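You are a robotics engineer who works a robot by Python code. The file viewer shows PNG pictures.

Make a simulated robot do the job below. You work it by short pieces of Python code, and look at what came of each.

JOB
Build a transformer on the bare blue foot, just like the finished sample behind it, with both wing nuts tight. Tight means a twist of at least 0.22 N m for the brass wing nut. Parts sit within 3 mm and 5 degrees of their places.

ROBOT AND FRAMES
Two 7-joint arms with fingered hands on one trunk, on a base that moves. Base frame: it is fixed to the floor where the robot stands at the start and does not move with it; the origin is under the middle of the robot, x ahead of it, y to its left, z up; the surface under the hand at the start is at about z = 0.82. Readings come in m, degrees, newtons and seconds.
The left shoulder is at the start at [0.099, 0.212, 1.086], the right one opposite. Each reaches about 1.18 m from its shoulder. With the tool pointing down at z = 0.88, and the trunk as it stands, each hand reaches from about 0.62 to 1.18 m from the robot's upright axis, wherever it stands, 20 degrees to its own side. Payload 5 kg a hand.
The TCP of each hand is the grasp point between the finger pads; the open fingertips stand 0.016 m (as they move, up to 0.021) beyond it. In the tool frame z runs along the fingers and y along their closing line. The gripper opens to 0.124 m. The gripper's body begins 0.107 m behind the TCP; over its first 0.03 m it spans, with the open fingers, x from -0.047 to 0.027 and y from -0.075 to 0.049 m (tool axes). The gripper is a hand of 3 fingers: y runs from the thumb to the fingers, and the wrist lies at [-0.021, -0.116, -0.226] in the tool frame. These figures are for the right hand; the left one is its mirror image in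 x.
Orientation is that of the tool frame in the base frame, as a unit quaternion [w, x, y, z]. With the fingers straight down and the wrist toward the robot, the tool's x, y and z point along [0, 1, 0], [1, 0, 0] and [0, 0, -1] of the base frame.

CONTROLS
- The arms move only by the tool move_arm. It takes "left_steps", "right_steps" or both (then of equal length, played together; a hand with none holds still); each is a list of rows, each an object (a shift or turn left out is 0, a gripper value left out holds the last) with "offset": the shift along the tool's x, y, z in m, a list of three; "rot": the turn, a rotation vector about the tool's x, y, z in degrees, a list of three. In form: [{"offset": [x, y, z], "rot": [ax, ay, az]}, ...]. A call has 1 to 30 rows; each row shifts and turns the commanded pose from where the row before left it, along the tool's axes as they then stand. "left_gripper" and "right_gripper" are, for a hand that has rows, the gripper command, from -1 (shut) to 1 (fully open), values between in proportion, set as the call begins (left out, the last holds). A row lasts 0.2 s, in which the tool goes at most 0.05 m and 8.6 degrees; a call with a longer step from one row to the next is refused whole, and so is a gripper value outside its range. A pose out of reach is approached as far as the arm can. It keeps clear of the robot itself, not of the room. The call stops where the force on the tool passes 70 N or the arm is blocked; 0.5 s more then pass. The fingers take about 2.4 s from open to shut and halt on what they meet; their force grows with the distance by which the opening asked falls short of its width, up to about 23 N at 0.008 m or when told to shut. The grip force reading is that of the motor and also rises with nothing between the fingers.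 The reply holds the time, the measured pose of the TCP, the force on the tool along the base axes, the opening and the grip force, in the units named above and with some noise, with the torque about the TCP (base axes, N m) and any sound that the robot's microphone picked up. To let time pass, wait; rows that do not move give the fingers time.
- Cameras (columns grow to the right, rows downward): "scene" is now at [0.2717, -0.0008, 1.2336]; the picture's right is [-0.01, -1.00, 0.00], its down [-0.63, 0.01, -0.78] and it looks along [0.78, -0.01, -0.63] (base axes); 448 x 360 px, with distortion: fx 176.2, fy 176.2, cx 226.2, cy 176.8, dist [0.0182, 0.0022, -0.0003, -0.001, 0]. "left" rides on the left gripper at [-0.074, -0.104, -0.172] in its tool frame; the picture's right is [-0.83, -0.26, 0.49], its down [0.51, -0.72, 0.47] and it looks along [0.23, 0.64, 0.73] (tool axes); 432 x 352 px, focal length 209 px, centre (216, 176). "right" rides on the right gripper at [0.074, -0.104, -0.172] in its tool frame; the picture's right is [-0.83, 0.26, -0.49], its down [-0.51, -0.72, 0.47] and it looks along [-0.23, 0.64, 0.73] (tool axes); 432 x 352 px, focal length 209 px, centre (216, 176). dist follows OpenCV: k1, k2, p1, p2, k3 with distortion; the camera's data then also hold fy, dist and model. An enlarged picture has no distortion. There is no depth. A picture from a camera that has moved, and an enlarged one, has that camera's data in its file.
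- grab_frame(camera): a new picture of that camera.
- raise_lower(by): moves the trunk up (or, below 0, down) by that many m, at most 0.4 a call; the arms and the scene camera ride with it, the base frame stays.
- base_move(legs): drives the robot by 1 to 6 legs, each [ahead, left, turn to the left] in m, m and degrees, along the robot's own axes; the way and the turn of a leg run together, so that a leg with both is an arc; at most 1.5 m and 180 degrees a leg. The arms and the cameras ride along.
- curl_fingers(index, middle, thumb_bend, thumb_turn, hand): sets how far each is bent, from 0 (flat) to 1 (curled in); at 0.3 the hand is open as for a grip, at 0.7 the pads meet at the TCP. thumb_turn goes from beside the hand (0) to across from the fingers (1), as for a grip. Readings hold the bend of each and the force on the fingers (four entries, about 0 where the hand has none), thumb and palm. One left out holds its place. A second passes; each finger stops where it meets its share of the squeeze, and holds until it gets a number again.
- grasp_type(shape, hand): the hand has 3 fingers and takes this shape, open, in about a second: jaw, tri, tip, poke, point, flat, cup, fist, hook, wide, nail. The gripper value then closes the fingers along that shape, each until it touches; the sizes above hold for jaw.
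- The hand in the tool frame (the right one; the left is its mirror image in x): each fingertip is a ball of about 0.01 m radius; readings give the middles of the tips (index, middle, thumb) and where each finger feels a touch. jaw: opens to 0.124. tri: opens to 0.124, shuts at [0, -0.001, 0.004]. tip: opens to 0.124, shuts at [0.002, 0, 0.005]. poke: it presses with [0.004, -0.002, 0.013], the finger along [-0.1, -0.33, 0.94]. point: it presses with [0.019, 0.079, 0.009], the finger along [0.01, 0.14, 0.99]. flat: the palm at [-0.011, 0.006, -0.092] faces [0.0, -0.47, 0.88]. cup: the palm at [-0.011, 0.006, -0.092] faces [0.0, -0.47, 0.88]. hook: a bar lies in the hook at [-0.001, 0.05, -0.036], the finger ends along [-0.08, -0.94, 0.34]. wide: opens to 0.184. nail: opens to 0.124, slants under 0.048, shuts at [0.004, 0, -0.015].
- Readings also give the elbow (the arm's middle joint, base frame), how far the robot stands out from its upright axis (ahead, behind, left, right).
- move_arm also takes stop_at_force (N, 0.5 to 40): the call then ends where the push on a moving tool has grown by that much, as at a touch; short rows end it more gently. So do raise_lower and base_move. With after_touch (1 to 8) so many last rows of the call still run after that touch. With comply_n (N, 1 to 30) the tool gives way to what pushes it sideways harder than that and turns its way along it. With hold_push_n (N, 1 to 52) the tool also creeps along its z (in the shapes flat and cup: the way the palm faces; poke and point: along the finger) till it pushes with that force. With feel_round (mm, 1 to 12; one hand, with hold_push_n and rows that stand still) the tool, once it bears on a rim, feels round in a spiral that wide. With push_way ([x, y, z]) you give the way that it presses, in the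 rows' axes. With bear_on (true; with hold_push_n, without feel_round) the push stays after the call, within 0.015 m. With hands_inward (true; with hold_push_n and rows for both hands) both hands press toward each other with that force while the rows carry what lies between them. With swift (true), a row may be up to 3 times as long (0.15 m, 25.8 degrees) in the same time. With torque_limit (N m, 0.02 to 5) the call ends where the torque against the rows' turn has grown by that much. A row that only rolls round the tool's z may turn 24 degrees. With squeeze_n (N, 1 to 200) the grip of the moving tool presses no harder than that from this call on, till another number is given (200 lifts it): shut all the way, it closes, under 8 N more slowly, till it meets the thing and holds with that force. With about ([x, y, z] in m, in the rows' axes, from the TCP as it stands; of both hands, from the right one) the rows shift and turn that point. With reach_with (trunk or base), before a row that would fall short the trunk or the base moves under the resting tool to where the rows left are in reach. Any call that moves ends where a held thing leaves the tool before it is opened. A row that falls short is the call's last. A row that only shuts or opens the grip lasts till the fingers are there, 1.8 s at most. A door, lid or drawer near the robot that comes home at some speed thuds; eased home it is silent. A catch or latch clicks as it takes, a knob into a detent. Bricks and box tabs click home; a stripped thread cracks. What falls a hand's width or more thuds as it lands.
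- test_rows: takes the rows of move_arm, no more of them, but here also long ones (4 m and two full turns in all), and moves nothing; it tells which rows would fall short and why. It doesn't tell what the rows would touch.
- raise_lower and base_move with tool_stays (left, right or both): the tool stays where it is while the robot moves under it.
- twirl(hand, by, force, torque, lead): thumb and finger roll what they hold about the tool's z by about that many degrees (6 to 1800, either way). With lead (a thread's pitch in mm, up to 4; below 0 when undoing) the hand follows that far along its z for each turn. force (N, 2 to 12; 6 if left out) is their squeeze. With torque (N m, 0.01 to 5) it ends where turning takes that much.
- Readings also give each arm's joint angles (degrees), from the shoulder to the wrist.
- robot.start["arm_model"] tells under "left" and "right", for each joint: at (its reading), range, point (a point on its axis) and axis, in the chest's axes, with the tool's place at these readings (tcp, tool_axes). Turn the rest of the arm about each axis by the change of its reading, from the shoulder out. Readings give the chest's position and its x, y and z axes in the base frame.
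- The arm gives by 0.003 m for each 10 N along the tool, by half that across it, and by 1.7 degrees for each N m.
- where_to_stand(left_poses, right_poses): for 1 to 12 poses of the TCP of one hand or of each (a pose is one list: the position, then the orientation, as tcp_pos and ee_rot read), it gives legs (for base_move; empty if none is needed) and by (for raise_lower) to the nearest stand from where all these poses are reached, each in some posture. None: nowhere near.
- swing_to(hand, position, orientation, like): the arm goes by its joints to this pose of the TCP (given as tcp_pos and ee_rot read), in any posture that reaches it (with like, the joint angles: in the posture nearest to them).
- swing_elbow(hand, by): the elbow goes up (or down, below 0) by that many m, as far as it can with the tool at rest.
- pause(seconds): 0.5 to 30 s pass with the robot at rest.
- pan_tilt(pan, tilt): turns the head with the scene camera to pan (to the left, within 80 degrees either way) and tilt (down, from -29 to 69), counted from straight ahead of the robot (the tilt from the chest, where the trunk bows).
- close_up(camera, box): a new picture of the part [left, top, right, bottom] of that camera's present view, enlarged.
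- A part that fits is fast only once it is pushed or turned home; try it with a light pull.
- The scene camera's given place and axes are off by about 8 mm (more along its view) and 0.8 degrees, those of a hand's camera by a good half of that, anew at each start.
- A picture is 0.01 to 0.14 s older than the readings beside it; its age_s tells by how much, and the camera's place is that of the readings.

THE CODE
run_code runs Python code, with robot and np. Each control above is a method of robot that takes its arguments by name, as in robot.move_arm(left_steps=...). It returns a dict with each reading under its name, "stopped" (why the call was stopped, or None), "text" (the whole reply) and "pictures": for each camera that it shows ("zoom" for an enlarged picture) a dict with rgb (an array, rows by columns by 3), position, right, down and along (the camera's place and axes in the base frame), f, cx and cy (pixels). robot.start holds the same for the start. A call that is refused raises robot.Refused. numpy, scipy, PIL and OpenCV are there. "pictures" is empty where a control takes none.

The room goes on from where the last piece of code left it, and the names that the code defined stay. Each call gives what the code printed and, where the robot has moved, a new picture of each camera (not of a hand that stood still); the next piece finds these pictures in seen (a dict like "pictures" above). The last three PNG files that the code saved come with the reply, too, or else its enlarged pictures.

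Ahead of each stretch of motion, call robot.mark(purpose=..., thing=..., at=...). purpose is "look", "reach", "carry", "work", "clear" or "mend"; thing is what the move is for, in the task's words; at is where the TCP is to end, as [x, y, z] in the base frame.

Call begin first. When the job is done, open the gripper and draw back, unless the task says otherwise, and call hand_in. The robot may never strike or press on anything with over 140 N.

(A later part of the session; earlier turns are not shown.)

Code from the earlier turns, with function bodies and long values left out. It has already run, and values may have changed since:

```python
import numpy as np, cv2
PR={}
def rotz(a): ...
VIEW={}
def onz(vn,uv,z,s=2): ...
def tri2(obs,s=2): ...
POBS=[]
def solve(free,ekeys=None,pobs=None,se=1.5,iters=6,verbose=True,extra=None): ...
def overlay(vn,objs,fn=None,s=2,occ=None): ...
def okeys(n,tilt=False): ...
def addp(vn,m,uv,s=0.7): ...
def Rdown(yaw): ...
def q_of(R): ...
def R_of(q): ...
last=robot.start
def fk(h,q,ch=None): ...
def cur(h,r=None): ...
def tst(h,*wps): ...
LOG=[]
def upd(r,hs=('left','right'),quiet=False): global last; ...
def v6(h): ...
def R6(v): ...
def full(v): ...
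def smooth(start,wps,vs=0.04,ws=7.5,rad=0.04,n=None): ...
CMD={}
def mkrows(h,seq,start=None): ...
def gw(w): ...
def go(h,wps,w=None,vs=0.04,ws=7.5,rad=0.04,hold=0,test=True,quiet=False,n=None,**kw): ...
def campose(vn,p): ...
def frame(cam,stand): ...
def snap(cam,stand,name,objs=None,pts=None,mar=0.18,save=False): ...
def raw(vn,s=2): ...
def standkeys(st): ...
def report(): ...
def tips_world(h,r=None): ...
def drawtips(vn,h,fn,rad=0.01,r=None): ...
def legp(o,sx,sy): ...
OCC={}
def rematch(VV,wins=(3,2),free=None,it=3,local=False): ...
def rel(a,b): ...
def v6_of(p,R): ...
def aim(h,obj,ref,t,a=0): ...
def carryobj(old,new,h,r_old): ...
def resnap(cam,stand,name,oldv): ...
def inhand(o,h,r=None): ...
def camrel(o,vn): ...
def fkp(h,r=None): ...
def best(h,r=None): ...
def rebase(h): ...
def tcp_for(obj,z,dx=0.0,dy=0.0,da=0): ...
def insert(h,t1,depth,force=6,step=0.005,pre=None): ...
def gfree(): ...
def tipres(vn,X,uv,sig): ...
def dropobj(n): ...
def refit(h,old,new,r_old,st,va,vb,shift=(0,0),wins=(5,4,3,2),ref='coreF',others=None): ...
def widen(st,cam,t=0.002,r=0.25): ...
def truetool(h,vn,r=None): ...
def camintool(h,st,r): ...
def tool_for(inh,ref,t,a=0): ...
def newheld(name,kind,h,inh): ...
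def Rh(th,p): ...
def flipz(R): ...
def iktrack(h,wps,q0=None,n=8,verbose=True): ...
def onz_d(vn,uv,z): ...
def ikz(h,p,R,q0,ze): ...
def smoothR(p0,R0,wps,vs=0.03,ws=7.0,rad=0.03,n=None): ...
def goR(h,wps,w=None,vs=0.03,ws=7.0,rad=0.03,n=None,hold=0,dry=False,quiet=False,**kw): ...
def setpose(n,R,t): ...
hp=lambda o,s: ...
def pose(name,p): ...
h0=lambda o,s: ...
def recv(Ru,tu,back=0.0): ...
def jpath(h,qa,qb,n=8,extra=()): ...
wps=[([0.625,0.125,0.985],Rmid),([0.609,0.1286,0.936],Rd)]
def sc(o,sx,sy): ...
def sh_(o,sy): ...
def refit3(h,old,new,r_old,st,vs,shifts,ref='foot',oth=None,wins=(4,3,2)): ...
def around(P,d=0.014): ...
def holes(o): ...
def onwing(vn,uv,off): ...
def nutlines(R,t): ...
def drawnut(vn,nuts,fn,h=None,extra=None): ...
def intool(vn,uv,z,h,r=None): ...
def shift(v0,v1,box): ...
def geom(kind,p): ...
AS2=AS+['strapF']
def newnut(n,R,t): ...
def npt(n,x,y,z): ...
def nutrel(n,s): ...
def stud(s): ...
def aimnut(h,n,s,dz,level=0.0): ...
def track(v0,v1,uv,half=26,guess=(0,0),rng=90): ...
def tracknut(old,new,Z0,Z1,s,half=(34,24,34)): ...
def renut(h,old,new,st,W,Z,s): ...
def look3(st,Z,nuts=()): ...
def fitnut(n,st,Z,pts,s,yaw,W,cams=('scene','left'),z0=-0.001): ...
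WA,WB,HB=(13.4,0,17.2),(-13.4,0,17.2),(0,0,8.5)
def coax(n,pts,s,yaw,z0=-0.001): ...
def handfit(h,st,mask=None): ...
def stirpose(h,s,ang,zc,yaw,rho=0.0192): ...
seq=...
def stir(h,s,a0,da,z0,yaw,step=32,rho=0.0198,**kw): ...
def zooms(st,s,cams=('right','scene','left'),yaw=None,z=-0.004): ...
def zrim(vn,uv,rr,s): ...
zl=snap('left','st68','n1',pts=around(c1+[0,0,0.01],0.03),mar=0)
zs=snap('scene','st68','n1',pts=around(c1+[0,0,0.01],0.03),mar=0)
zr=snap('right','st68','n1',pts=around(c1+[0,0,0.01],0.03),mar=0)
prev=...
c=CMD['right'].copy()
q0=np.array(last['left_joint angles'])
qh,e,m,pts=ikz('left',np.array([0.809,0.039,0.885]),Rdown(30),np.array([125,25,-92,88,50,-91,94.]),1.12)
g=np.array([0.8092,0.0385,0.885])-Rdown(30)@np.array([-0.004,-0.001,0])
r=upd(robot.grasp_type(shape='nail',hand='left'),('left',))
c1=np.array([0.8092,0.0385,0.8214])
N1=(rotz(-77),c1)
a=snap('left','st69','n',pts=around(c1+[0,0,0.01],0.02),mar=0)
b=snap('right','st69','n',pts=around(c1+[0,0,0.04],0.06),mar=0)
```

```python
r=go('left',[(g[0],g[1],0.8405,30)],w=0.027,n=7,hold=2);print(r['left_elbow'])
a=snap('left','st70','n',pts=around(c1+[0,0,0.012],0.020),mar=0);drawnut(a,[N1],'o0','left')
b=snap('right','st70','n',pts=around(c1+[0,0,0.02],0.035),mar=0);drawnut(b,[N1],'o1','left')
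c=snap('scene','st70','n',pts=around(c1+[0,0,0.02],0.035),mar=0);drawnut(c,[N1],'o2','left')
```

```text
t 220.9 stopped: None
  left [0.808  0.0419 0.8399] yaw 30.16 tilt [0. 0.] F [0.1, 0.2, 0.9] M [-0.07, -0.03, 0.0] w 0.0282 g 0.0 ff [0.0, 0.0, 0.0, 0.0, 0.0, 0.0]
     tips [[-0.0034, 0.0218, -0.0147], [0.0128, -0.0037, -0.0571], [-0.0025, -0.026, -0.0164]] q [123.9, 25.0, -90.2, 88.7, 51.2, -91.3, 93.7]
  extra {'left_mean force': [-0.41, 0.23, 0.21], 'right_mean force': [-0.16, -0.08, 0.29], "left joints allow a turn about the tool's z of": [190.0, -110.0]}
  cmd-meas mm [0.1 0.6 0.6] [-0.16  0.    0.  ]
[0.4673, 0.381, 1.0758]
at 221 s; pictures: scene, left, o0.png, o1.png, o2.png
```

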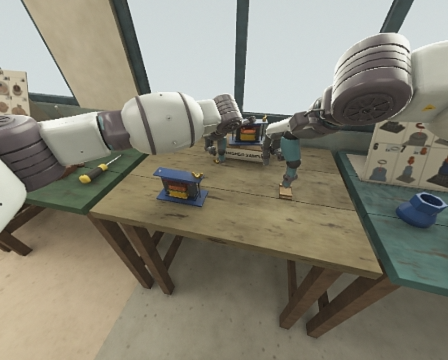

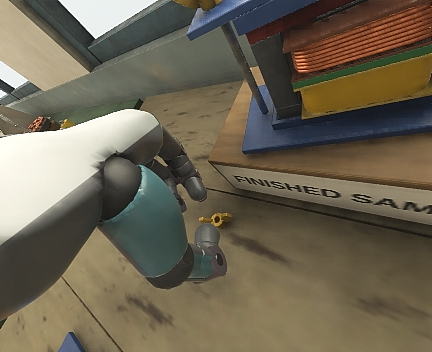

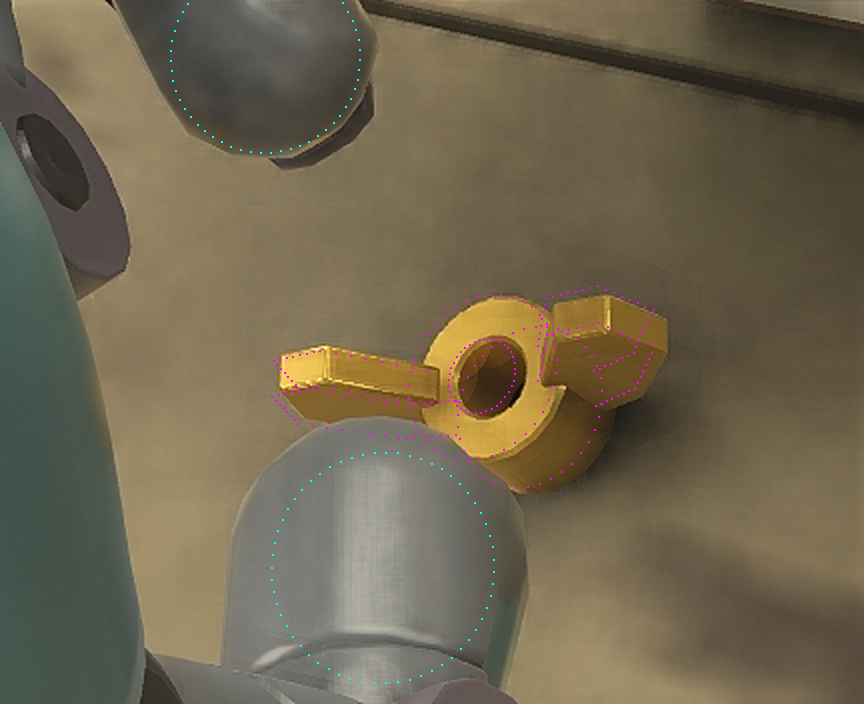

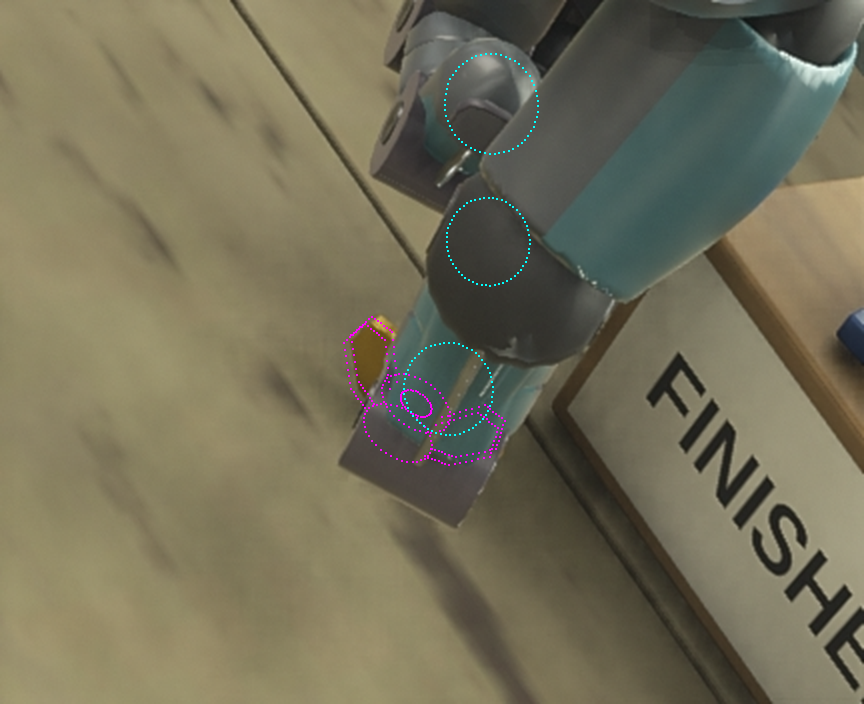

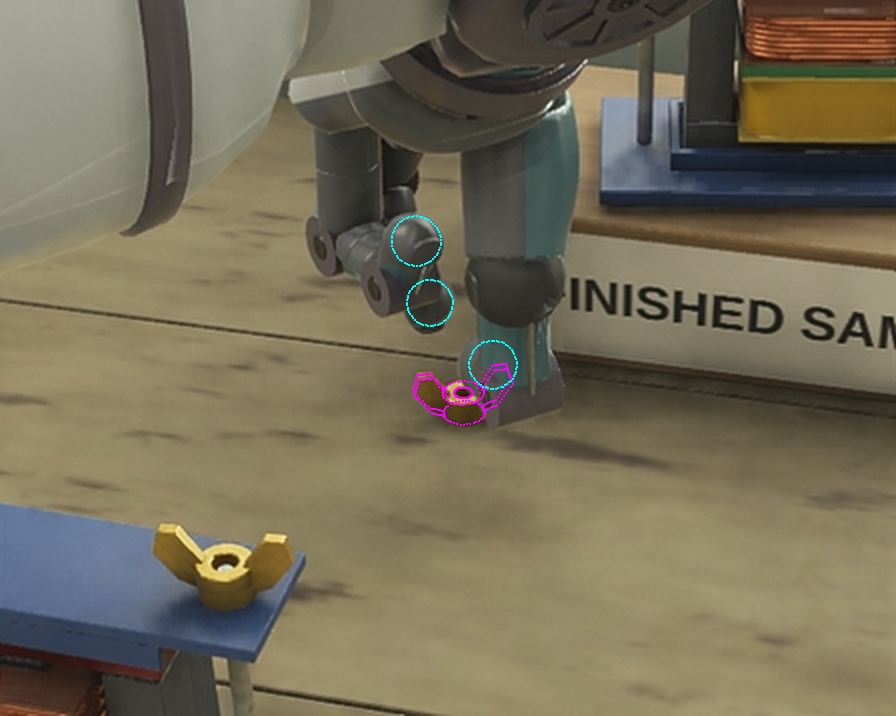

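```python
p,R=cur('left')
for uv,z in [((491,377),0.8299),((304,366),0.8386),((582,317),0.8386)]:
    P=onz(a,uv,z);print(P,np.round(R.T@(P-p)*1000,1))
print(np.round(intool(a,(262,45),-0.0147,'left')*1000,1),np.round(intool(a,(378,565),-0.0164,'left')*1000,1))
nt=R.T@(onz(a,(491,377),0.8299)-p)
d=R@np.r_[nt[0]+0.0035,nt[1]+0.0005,0];print(d)
t1=CMD['left'].copy();t1[:2]+=d[:2];t1[2]=0.833
r=insert('left',t1,0.023,force=3,step=0.0026);print(r['left_elbow'])
a=snap('left','st71','n',pts=around(c1+[0,0,0.012],0.020),mar=0);drawnut(a,[N1],'o0','left')
c=resnap('scene','st71','n',c);drawnut(c,[N1],'o2')
```

```text
[0.8091 0.0376 0.8299] [-4.3 -1.2 10. ]
[0.8069 0.0509 0.8386] [8.4 3.6 1.3]
[0.8117 0.0245 0.8386] [-16.9  -5.6   1.3]
[ -3.3  23.3 -14.7] [ -2.1 -25.6 -16.4]
[-0.0002 -0.0011  0.    ]
t 223.6 stopped: stopped in row 10 (left hand): the force on the tool changed by as much as was asked; the commanded pose now lies on the row's line, as far along as the tool got
  left [0.8082 0.0433 0.8163] yaw 30.16 tilt [ 0.1  -0.06] F [1.5, -0.1, 1.6] M [0.03, 0.0, 0.03] w 0.027 g 0.0 ff [0.9, 0.1, 0.1, 0.0, 0.0, 0.0]
     tips [[-0.0043, 0.023, -0.0147], [0.0128, -0.0037, -0.0571], [-0.0026, -0.0237, -0.0153]] q [122.2, 24.9, -91.2, 88.5, 49.8, -89.9, 94.7]
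  extra {'left_touch': [[-0.0101, 0.0189, -0.0054], None, None], "left joints allow a turn about the tool's z of": [190.0, -110.0], 'stopped in row 10 (left hand)': "the force on the tool changed by as much as was asked; the commanded pose now lies on the row's line, as far along as the tool got"}
fk [0.8083 0.0408 0.8148] best [0.8084 0.0415 0.8157]
[0.4684, 0.3814, 1.063]
at 224 s; pictures: scene, left, o0.png, o2.png
```

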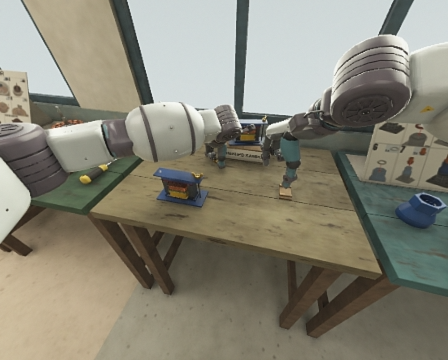

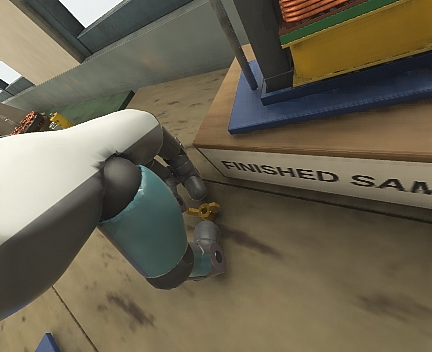

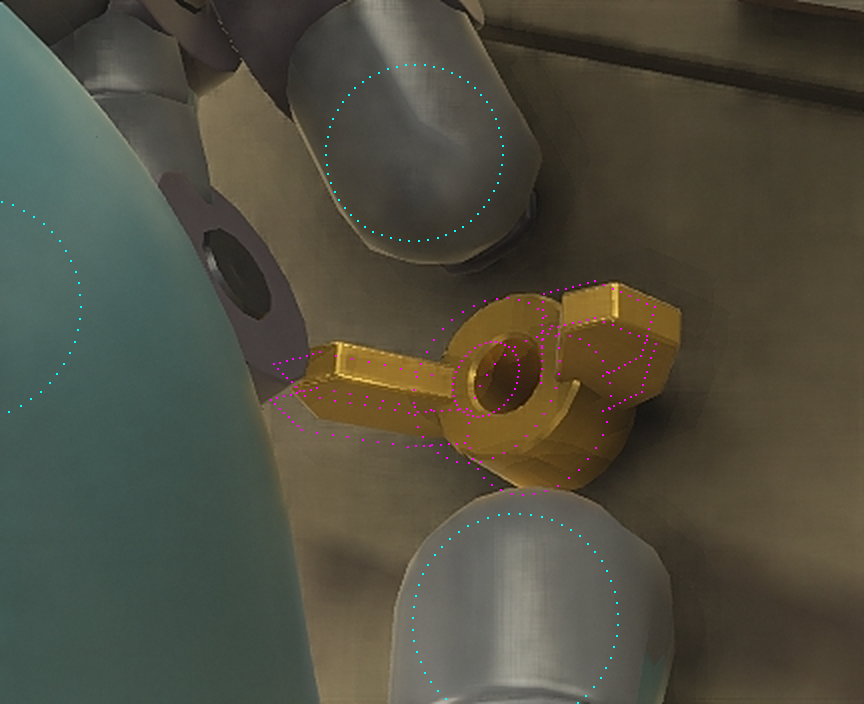

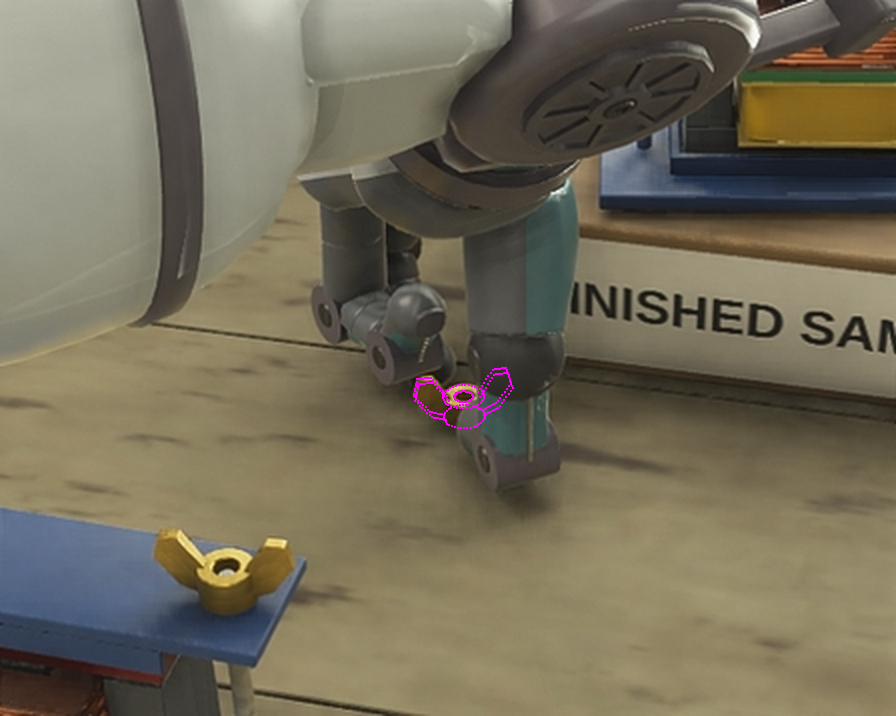

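```python
nt=intool(a,(503,373),-0.0139,'left');ti=intool(a,(425,152),-0.0147,'left');tt=intool(a,(531,625),-0.0153,'left')
print(np.round(nt*1000,1),np.round(ti*1000,1),np.round(tt*1000,1))
dx=nt[0]-(ti[0]+tt[0])/2;print(dx)
if abs(dx)<0.0016:
    r=upd(robot.move_arm(left_steps=[{'offset':[0,0,0],'rot':[0,0,0]}]*5,left_gripper=-1,squeeze_n=6,hold_push_n=3),('left',))
    a0=resnap('left','st72','n',a);drawnut(a0,[],'o0')
```

```text
[ -6.5  -2.1 -13.9] [ -5.3  22.5 -14.7] [ -3.7 -24.8 -15.3]
-0.0020072166962325708
at 224 s; pictures: none, as the robot has not moved
```

```python
r=upd(robot.move_arm(left_steps=[{'offset':[-0.0017,-0.0008,0],'rot':[0,0,0]}]+[{'offset':[0,0,0],'rot':[0,0,0]}]*4,left_gripper=-1,squeeze_n=6,hold_push_n=3),('left',))
a0=resnap('left','st72','n',a);drawnut(a0,[],'o0')
print(r['left_touch'])
```

```text
t 225.1 stopped: None
  left [0.807  0.0402 0.8145] yaw 30.16 tilt [ 0.1  -0.06] F [0.0, -0.3, 1.7] M [0.0, -0.03, 0.02] w 0.0089 g 6.3 ff [5.7, 0.0, 0.1, 0.1, 5.0, 0.1]
     tips [[-0.0057, 0.0123, -0.0138], [0.0133, -0.0054, -0.062], [-0.0025, -0.017, -0.0153]] q [122.2, 24.7, -91.2, 88.4, 49.8, -90.0, 94.7]
  extra {'left_mean force': [0.29, 0.32, 1.22], 'left_touch': [[-0.0064, 0.0057, -0.0132], None, [-0.0041, -0.009, -0.0139]], 'right_mean force': [-0.17, -0.04, 0.07], "left joints allow a turn about the tool's z of": [190.0, -110.0]}
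[[-0.0064, 0.0057, -0.0132], None, [-0.0041, -0.009, -0.0139]]
at 225 s; pictures: scene, left, o0.png
```

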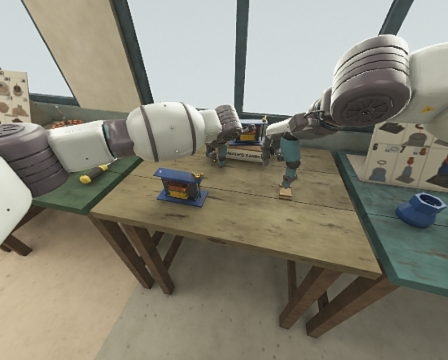

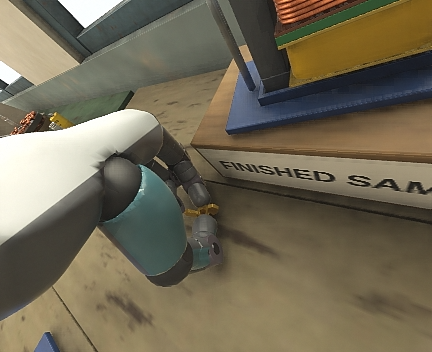

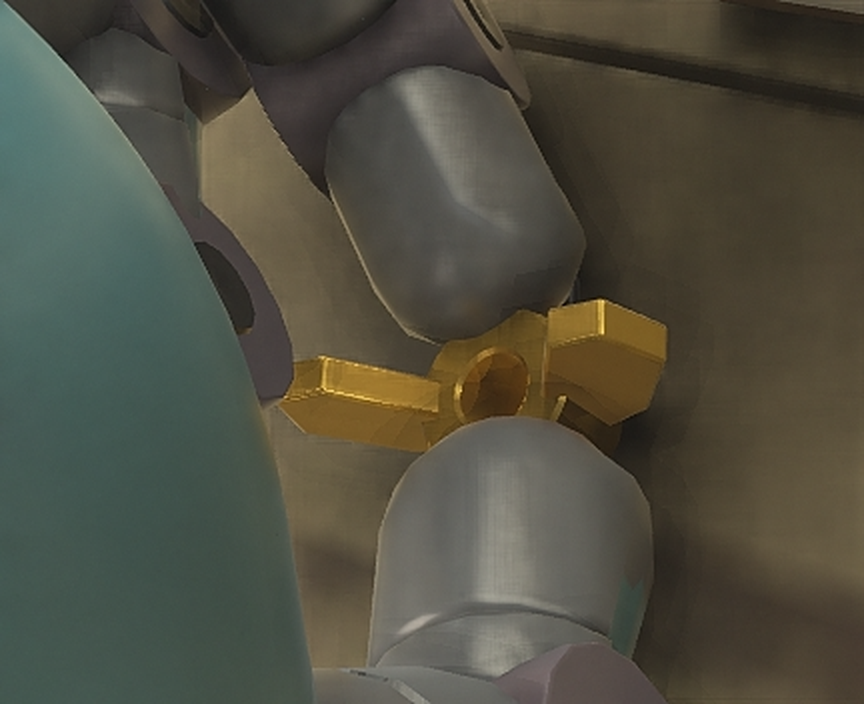

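```python
robot.mark(purpose='carry',thing='wing nut',at=[0.626,0.211,0.912])
c=v6('left');c[:3]=best('left');c[2]-=0.0005;c[4:]=0;c[3]=30;CMD['left']=c
r=go('left',[c+np.r_[0,0,0.016,0,0,0]],n=3)
a1=resnap('left','st73','n',a0);drawnut(a1,[],'o0')
for bx in [(540,292,640,350),(450,345,535,415),(290,345,360,400)]: print(shift(a0,a1,bx))
nt=intool(a1,(490,386),-0.0139,'left');print(np.round(nt*1000,1))
g=stud(1)-Rdown(75)@np.array([nt[0],nt[1],0])
wps=[(0.79,0.06,0.90,33),(0.70,0.16,0.955,58),(g[0]+0.004,g[1]-0.004,0.948,74),(g[0],g[1],0.921,75)]
seq=smooth(CMD['left'],wps,0.025,7.5,0.03,None);print(len(seq),robot.test_rows(left_steps=mkrows('left',seq))['text'][:300])
```

```text
t 226.1 stopped: None
  left [0.8094 0.0402 0.83  ] yaw 30.16 tilt [ 0.1  -0.06] F [-0.2, -0.4, -0.6] M [0.0, 0.03, -0.02] w 0.0084 g 6.2 ff [4.5, 0.0, 0.0, 0.1, 4.3, 0.1]
     tips [[-0.0057, 0.0123, -0.0138], [0.0125, -0.0032, -0.0705], [-0.0025, -0.017, -0.0153]] q [122.8, 24.7, -90.4, 88.4, 50.3, -90.8, 94.0]
  extra {'left_touch': [[-0.0049, 0.006, -0.0147], None, [-0.0037, -0.0095, -0.014]], "left joints allow a turn about the tool's z of": [190.0, -110.0]}
  cmd-meas mm [-1.7 -1.1  0.4] [-0.16  0.06  0.1 ]
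[3.74 9.57 0.87]
[2.21 3.56 0.85]
[  81.88 -287.08    0.6 ]
Traceback (most recent call last):
  File "code148", line 6, in <module>
    nt=intool(a1,(490,386),-0.0139,'left');print(np.round(nt*1000,1))
  File "code117", line 3, in intool
    p,R=truetool(h,vn,r);o,d=vray(vn,uv);o=R.T@(o-p);d=R.T@d;return o+d*(z-o[2])/d[2]
        ~~~~~~~~^^^^^^^^
  File "code55", line 6, in truetool
    v=VIEW[vn];R,t=STAND[v['stand']+'.'+h]
                   ~~~~~^^^^^^^^^^^^^^^^^^
KeyError: 'st73.left'
at 226 s; pictures: scene, left, o0.png
```

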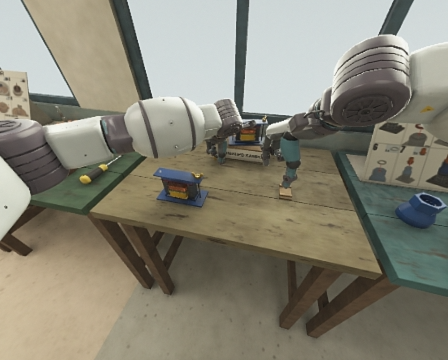

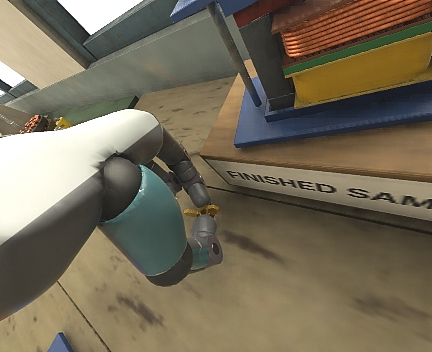

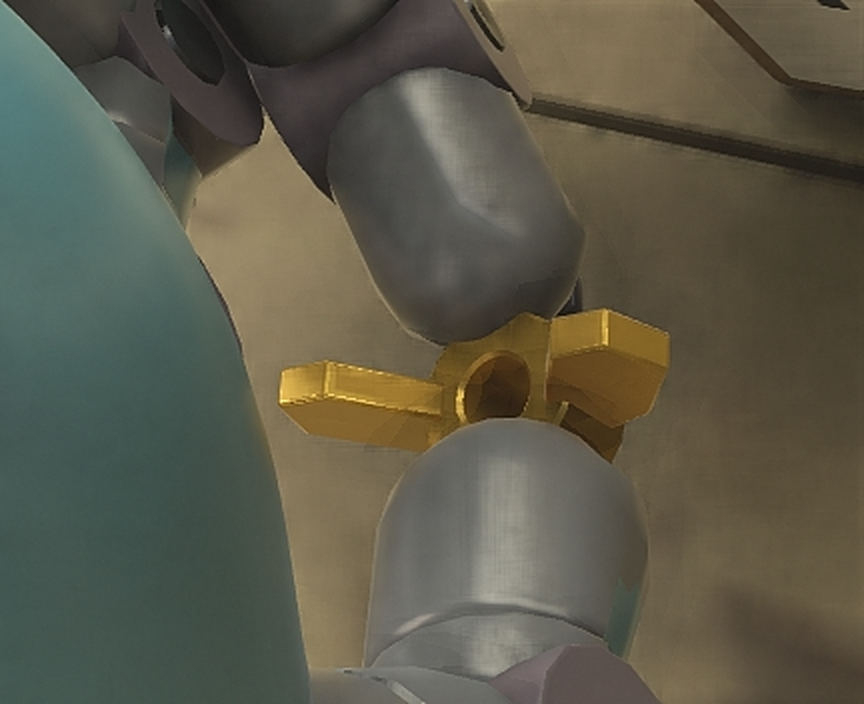

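```python
campose(a1,PR)
nt=intool(a1,(493,388),-0.0139,'left');print(np.round(nt*1000,1))
g=stud(1)-Rdown(75)@np.array([nt[0],nt[1],0])
wps=[(0.79,0.06,0.90,33),(0.70,0.16,0.955,58),(g[0]+0.004,g[1]-0.004,0.948,74),(g[0],g[1],0.921,75)]
r=go('left',wps,vs=0.025,rad=0.03,hold=1);print(r['left_elbow'])
pts=around(stud(1)+[0,0,0.010],0.02)
Z=[snap(k,'st74','n',pts=pts,mar=0) for k in ('left','scene','right')]
W=[snap(k,'st74','w',objs=['strapF','foot'],mar=0.05) for k in ('left','scene','right')]
p,R=cur('left');NH=(rotz(-78+45),best('left')+R@np.array([nt[0],nt[1],-0.0054]))
for i,v in enumerate(Z): drawnut(v,[NH],f'o{i}',extra=[stud(1),stud(1)-[0,0,0.0071]])
```

```text
[ -3.4  -1.3 -13.9]
t 229.6 stopped: None
  left [0.626  0.2112 0.9212] yaw 75.18 tilt [ 0.1  -0.13] F [-0.4, 0.1, -1.2] M [0.01, 0.01, -0.01] w 0.0085 g 5.8 ff [5.2, 0.0, 0.0, 0.0, 4.9, 0.1]
     tips [[-0.0057, 0.0123, -0.0138], [0.0127, -0.0019, -0.0707], [-0.0026, -0.0169, -0.0171]] q [149.1, 40.2, -110.6, 113.2, 81.9, -108.2, 141.9]
  extra {'left_touch': [[-0.005, 0.0064, -0.0141], None, [-0.004, -0.0092, -0.0142]], "left joints allow a turn about the tool's z of": [300.0, -50.0]}
  cmd-meas mm [ 0.8 -1.  -0.2] [-0.18  0.13  0.1 ]
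[0.3821, 0.4944, 1.2263]
at 230 s; pictures: scene, left, o0.png, o1.png, o2.png
```

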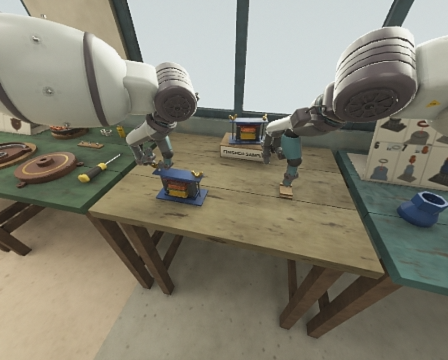

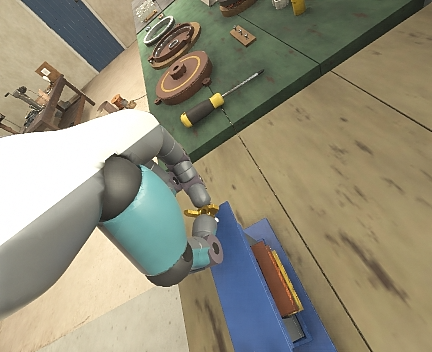

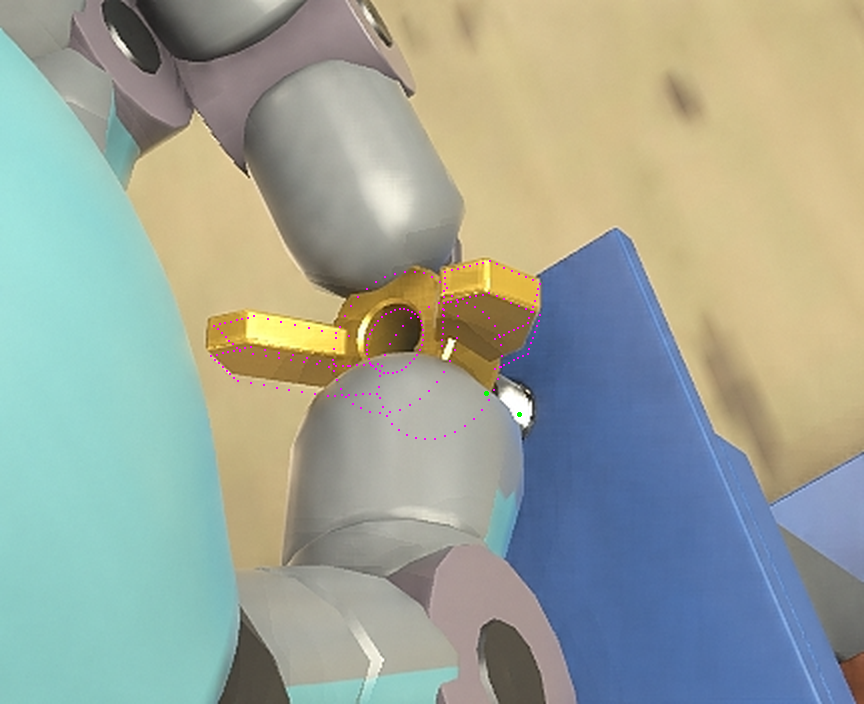

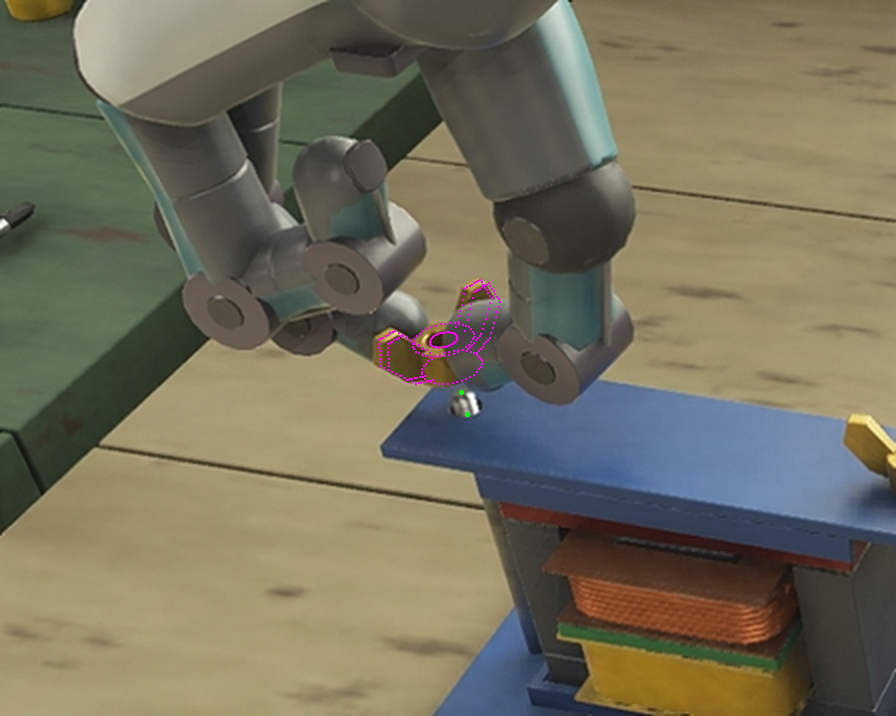

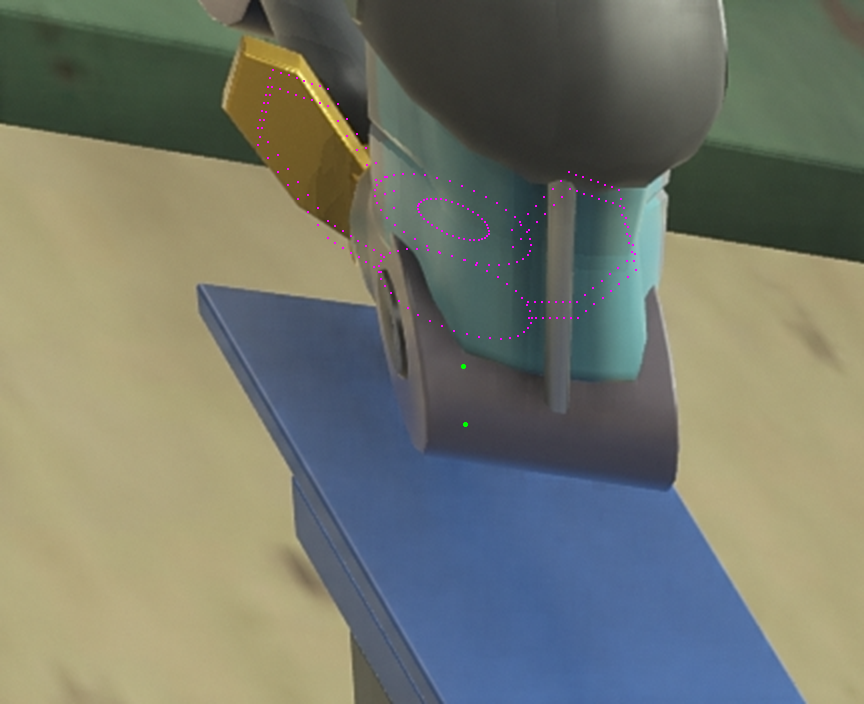

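```python
for v in W: OCC[v]=AS2
widen('st74','left');widen('st74','right',0.002,0.4)
rematch({v:AS2 for v in W},(14,12,10,8,6,4,3,2),free=standkeys('st74'),local=True)
print({k:round(PR[k],4) for k in standkeys('st74')})
for i,v in enumerate(W): overlay(v,AS2,f'o{i}')
newnut('n74',*NH)
for v,L in ((Z[0],[(WA,(464,278)),(WB,(227,330)),(HB,(390,337))]),(Z[1],[(WB,(386,333)),(WA,(474,283)),(HB,(440,340))]),(Z[2],[(WB,(272,54))])):
    for P,uv in L: addp(v,npt('n74',*P),uv,1.0 if v!=Z[2] else 2.0)
solve(okeys('n74',True),ekeys=[],pobs=[o for o in POBS if o[1]=='n74'],iters=5);nutrel('n74',1)
```

```text
edge med px 1.738599184652469 n 1483
edge med px 1.3573254152111613 n 1479
edge med px 1.1889537668024275 n 1482
edge med px 1.0291741217852899 n 1470
edge med px 0.7340276472905432 n 1443
edge med px 0.5389782358239168 n 1394
edge med px 0.45994378354802445 n 1365
edge med px 0.40862514027971614 n 1317
{'st74.left.t0': 0.0001, 'st74.left.r0': -0.0218, 'st74.left.t1': -0.0006, 'st74.left.r1': 0.1202, 'st74.left.t2': 0.0002, 'st74.left.r2': 0.0407, 'st74.scene.t0': -0.0002, 'st74.scene.r0': 0.0175, 'st74.scene.t1': 0.0002, 'st74.scene.r1': 0.0094, 'st74.scene.t2': 0.0004, 'st74.scene.r2': -0.0495, 'st74.right.t0': 0.0001, 'st74.right.r0': 0.0499, 'st74.right.t1': -0.0004, 'st74.right.r1': 0.2189, 'st74.right.t2': 0.0016, 'st74.right.r2': -0.3772}
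pt rms 1.0851847950779712
n74 base - stud tip (mm, base axes) [-0.4   1.19  8.51] tilt [1.5 0.3] yaw -33.2
at 230 s; pictures: o0.png, o1.png, o2.png
```

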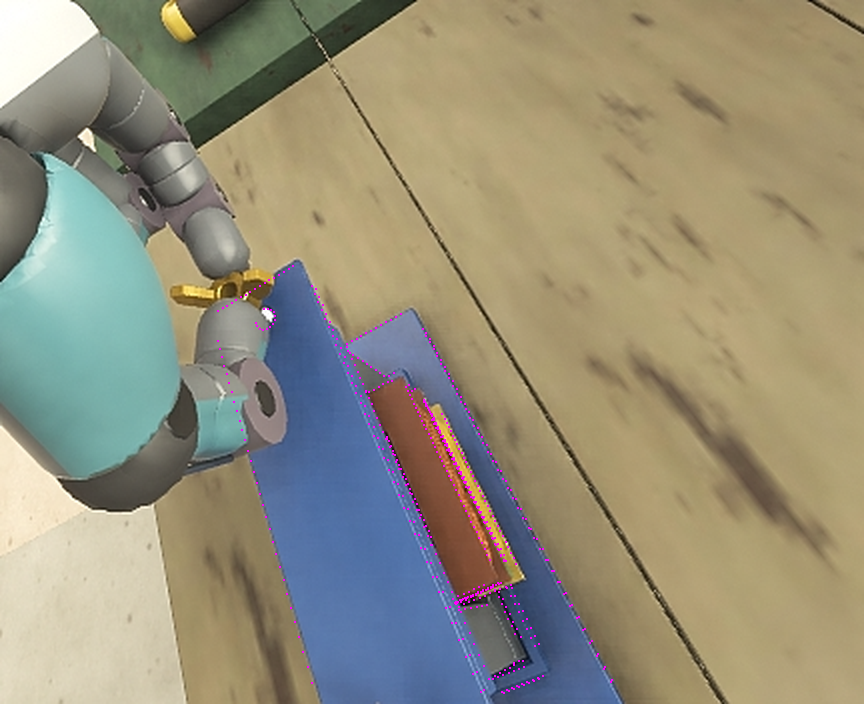

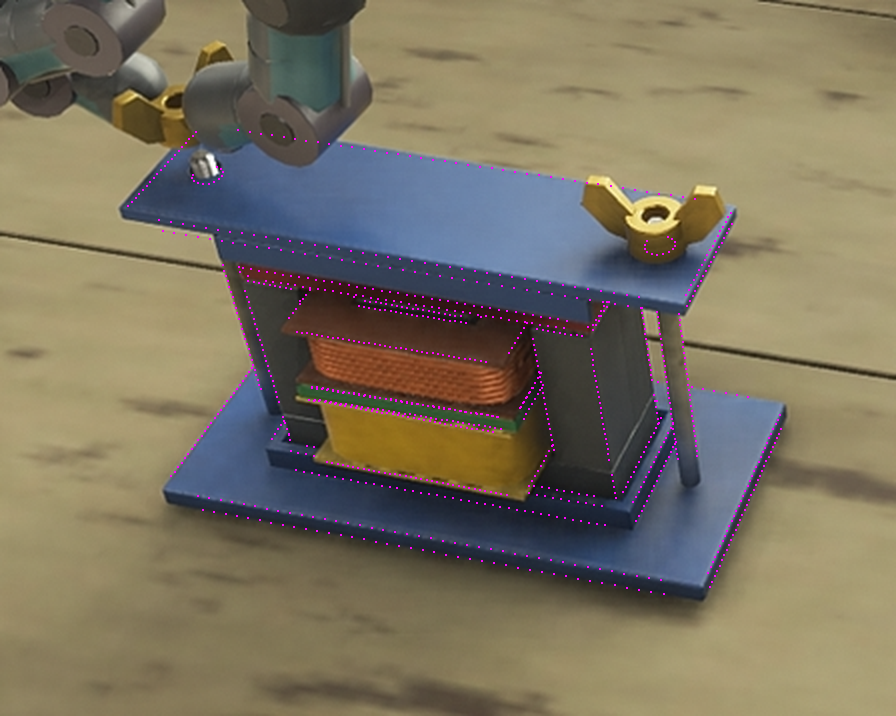

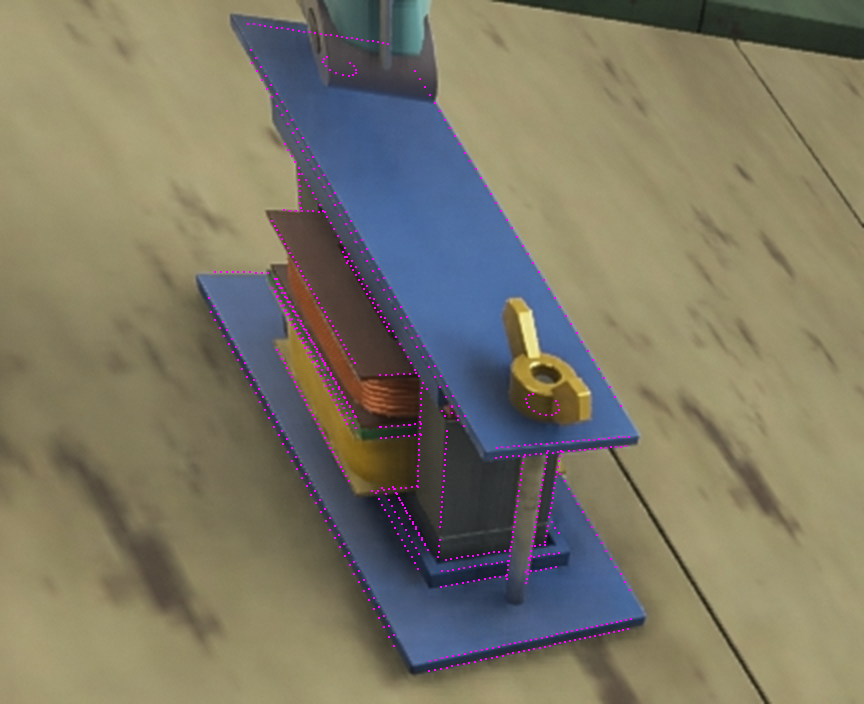

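```python
VIEW[W[0]]['masks']=[[(0,0),(250,230),(280,270),(290,440),(190,480),(0,500)]]
VIEW[W[1]]['masks']=[[(100,0),(380,0),(380,110),(310,170),(225,155),(160,150),(100,130)],[(575,170),(730,180),(730,230),(680,270),(625,265)]]
VIEW[W[2]]['masks']=[[(295,0),(440,0),(440,105),(320,90)],[(500,295),(600,380),(595,430),(505,430)]]
rematch({v:AS2 for v in W},(6,4,3,2),free=standkeys('st74')+okeys('strapF',True),local=True);rel('strapF','foot');holes('strapF')
solve(okeys('n74',True),ekeys=[],pobs=[o for o in POBS if o[1]=='n74'],iters=5);nutrel('n74',1)
for i,v in enumerate(Z): drawnut(v,[pose('n74',PR)],f'o{i}',extra=[stud(1),stud(1)-[0,0,0.0061]])
```

```text
edge med px 0.45155357060928614 n 1359
edge med px 0.2989328950385595 n 1343
edge med px 0.2756494394720258 n 1333
edge med px 0.2532375347157323 n 1305
strapF in foot [-0.09 -0.1  78.94] rot [1.48 0.47 0.37]
hole 1 [-0.41 -0.33 -8.15]
hole -1 [  0.37  -0.29 -11.36]
pt rms 0.5683547745418499
n74 base - stud tip (mm, base axes) [-0.38  1.1   8.86] tilt [1.5 0.3] yaw -33.2
at 230 s; pictures: o0.png, o1.png, o2.png
```

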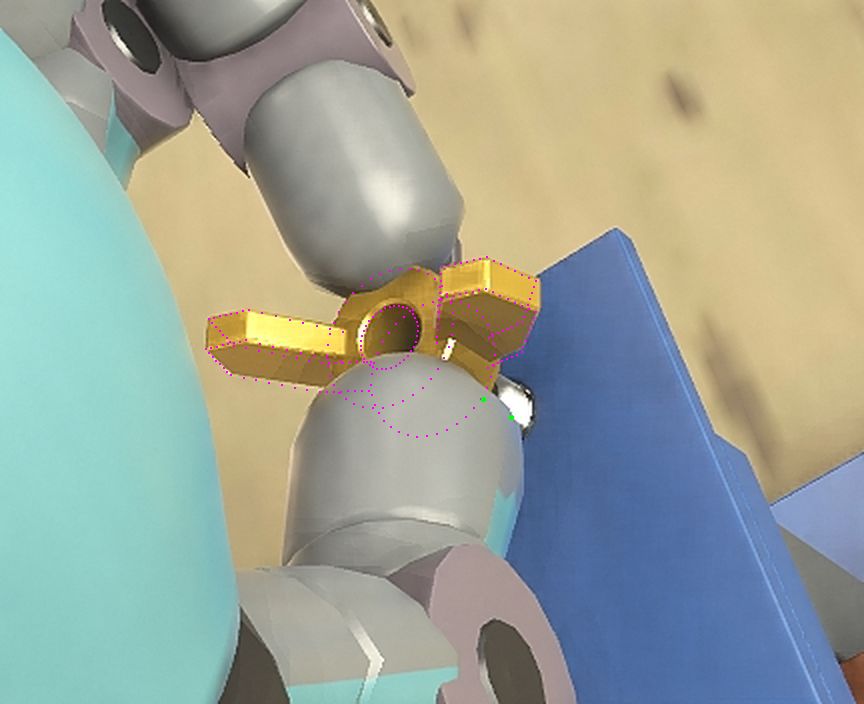

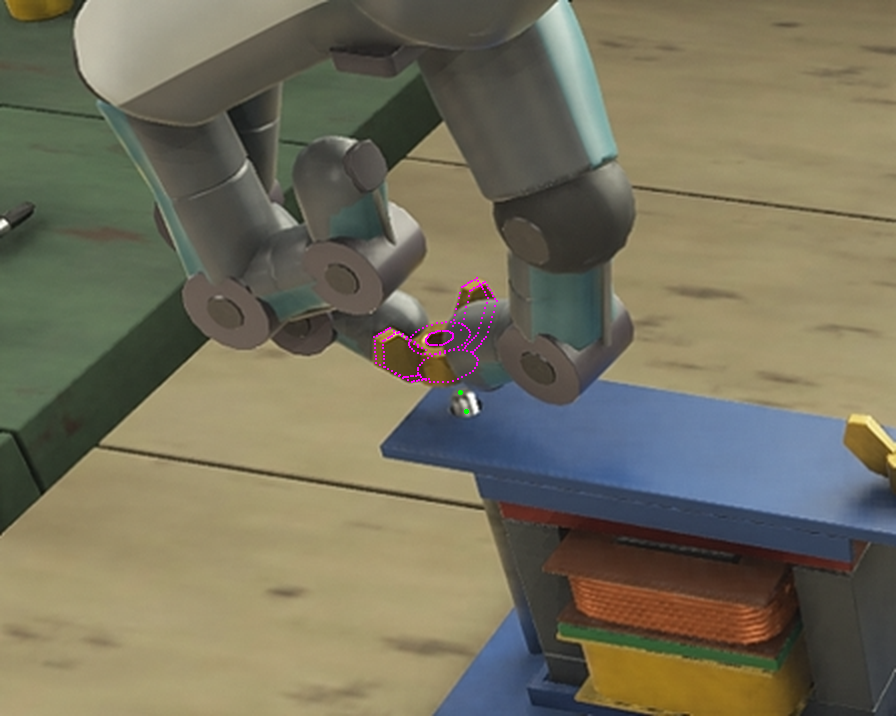

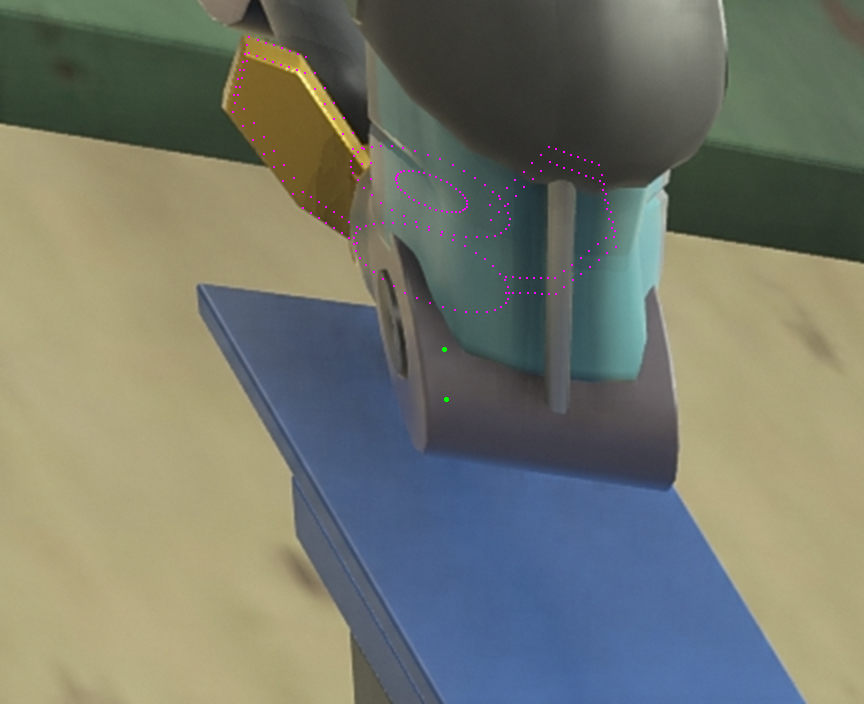

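```python
t1=aimnut('left','n74',1,0.002,0.5);print(t1)
r=go('left',[t1],n=3,hold=1)
def renut(h,old,new,st,W,Z,s):
    W2=[];Z2=[]
    for v in W: x=resnap(VIEW[v]['cam'],st,'w',v);OCC[x]=OCC[v];W2.append(x)
    for v in Z: x=resnap(VIEW[v]['cam'],st,'n',v);Z2.append(x)
    widen(st,'left');widen(st,'right',0.002,0.4)
    rematch({v:AS2 for v in W2},(14,12,10,8,6,4,3,2),free=standkeys(st),local=True)
    Rc0,tc0=campose(W[0],PR);Rc1,tc1=campose(W2[0],PR);Ro,to=pose(old,PR);Q=Rc1@Rc0.T
    newnut(new,Q@Ro,tc1+Q@(to-tc0));nutrel(new,s)
    tracknut(old,new,Z,Z2,s,half=(34,24,60))
    return W2,Z2
W,Z=renut('left','n74','n75','st75',W,Z,1)
```

```text
[ 0.6273  0.2092  0.9141 75.      0.1659 -0.7373]
t 230.6 stopped: None
  left [0.6277 0.2109 0.9132] yaw 75.07 tilt [0.51 0.39] F [-0.1, -0.8, -0.2] M [-0.01, 0.02, 0.01] w 0.0085 g 6.5 ff [3.8, 0.0, 0.1, 0.0, 4.4, 0.1]
     tips [[-0.0054, 0.0123, -0.015], [0.0127, -0.0019, -0.0707], [-0.003, -0.0181, -0.0177]] q [149.5, 39.7, -111.9, 113.4, 81.5, -107.5, 142.8]
  extra {'left_touch': [[-0.0049, 0.0054, -0.0094], None, [-0.0029, -0.0099, -0.012]], "left joints allow a turn about the tool's z of": [300.0, -50.0]}
  cmd-meas mm [-0.4 -1.7  0.9] [-0.07 -0.23 -0.22]
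edge med px 1.4309558560185964 n 1397
edge med px 0.8482068584987448 n 1389
edge med px 0.6523152005902887 n 1395
edge med px 0.505088762959644 n 1389
edge med px 0.4058218720669503 n 1384
edge med px 0.3217845550721321 n 1347
edge med px 0.29404446186987804 n 1335
edge med px 0.2706775952686881 n 1309
n75 base - stud tip (mm, base axes) [0.58 0.16 1.74] tilt [ 1.  -0.1] yaw -33.1
left [2.2 2.8] 0.71 | left [ 7.  18.5] 0.89 | left [ 6.1 13.2] 0.77 | scene [10.4 27.8] 0.74 | scene [ 3.4 22. ] 0.79 | scene [ 7.8 25.7] 0.87 | Traceback (most recent call last):
  File "code152", line 13, in <module>
    W,Z=renut('left','n74','n75','st75',W,Z,1)
        ~~~~~^^^^^^^^^^^^^^^^^^^^^^^^^^^^^^^^^
  File "code152", line 11, in renut
    tracknut(old,new,Z,Z2,s,half=(34,24,60))
    ~~~~~~~~^^^^^^^^^^^^^^^^^^^^^^^^^^^^^^^^
  File "code127", line 13, in tracknut
    uv,sc_=track(v0,v1,o[3],hf);print(VIEW[v1]['cam'],np.round(np.array(uv)-o[3],1),round(sc_,2),end=' | ')
           ~~~~~^^^^^^^^^^^^^^^
  File "code127", line 4, in track
    T=A[y-hh:y+hh+1,x-hh:x+hh+1];res=cv2.matchTemplate(B,T,cv2.TM_CCOEFF_NORMED)
                                     ~~~~~~~~~~~~~~~~~^^^^^^^^^^^^^^^^^^^^^^^^^^
cv2.error: OpenCV(4.12.0) /io/opencv/modules/imgproc/src/templmatch.cpp:587: error: (-215:Assertion failed) corr.rows <= img.rows + templ.rows - 1 && corr.cols <= img.cols + templ.cols - 1 in function 'crossCorr'
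at 231 s; pictures: scene, left, 710_zoom.png, 711_zoom.png, 712_zoom.png
```

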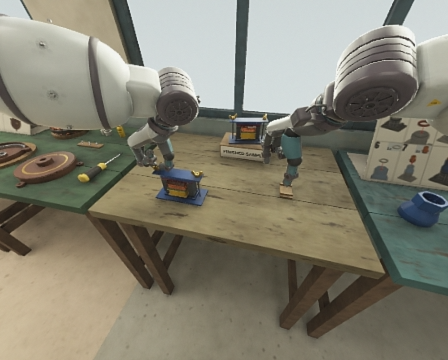

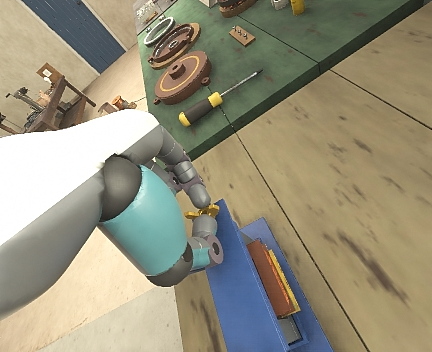

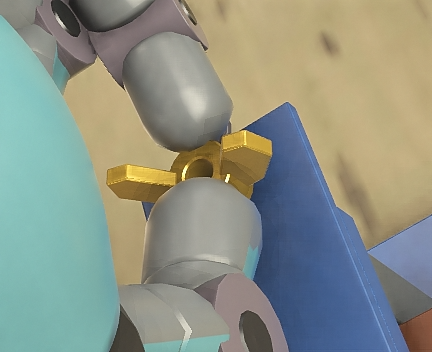

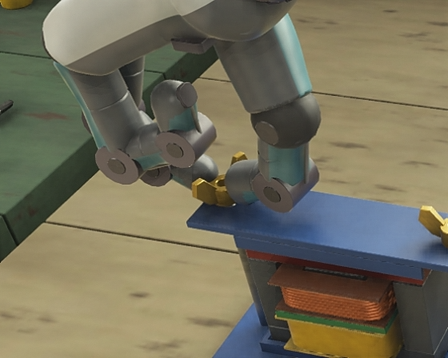

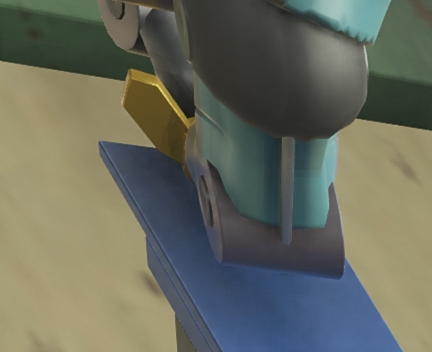

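```python
Z=['st75_l_n','st75_s_n','st75_r_n'];W=['st75_l_w','st75_s_w','st75_r_w']
for i,v in enumerate(Z): drawnut(v,[pose('n75',PR)],f'o{i}',extra=[stud(1),stud(1)-[0,0,0.0045]])
```

```text
at 231 s; pictures: o0.png, o1.png, o2.png
```

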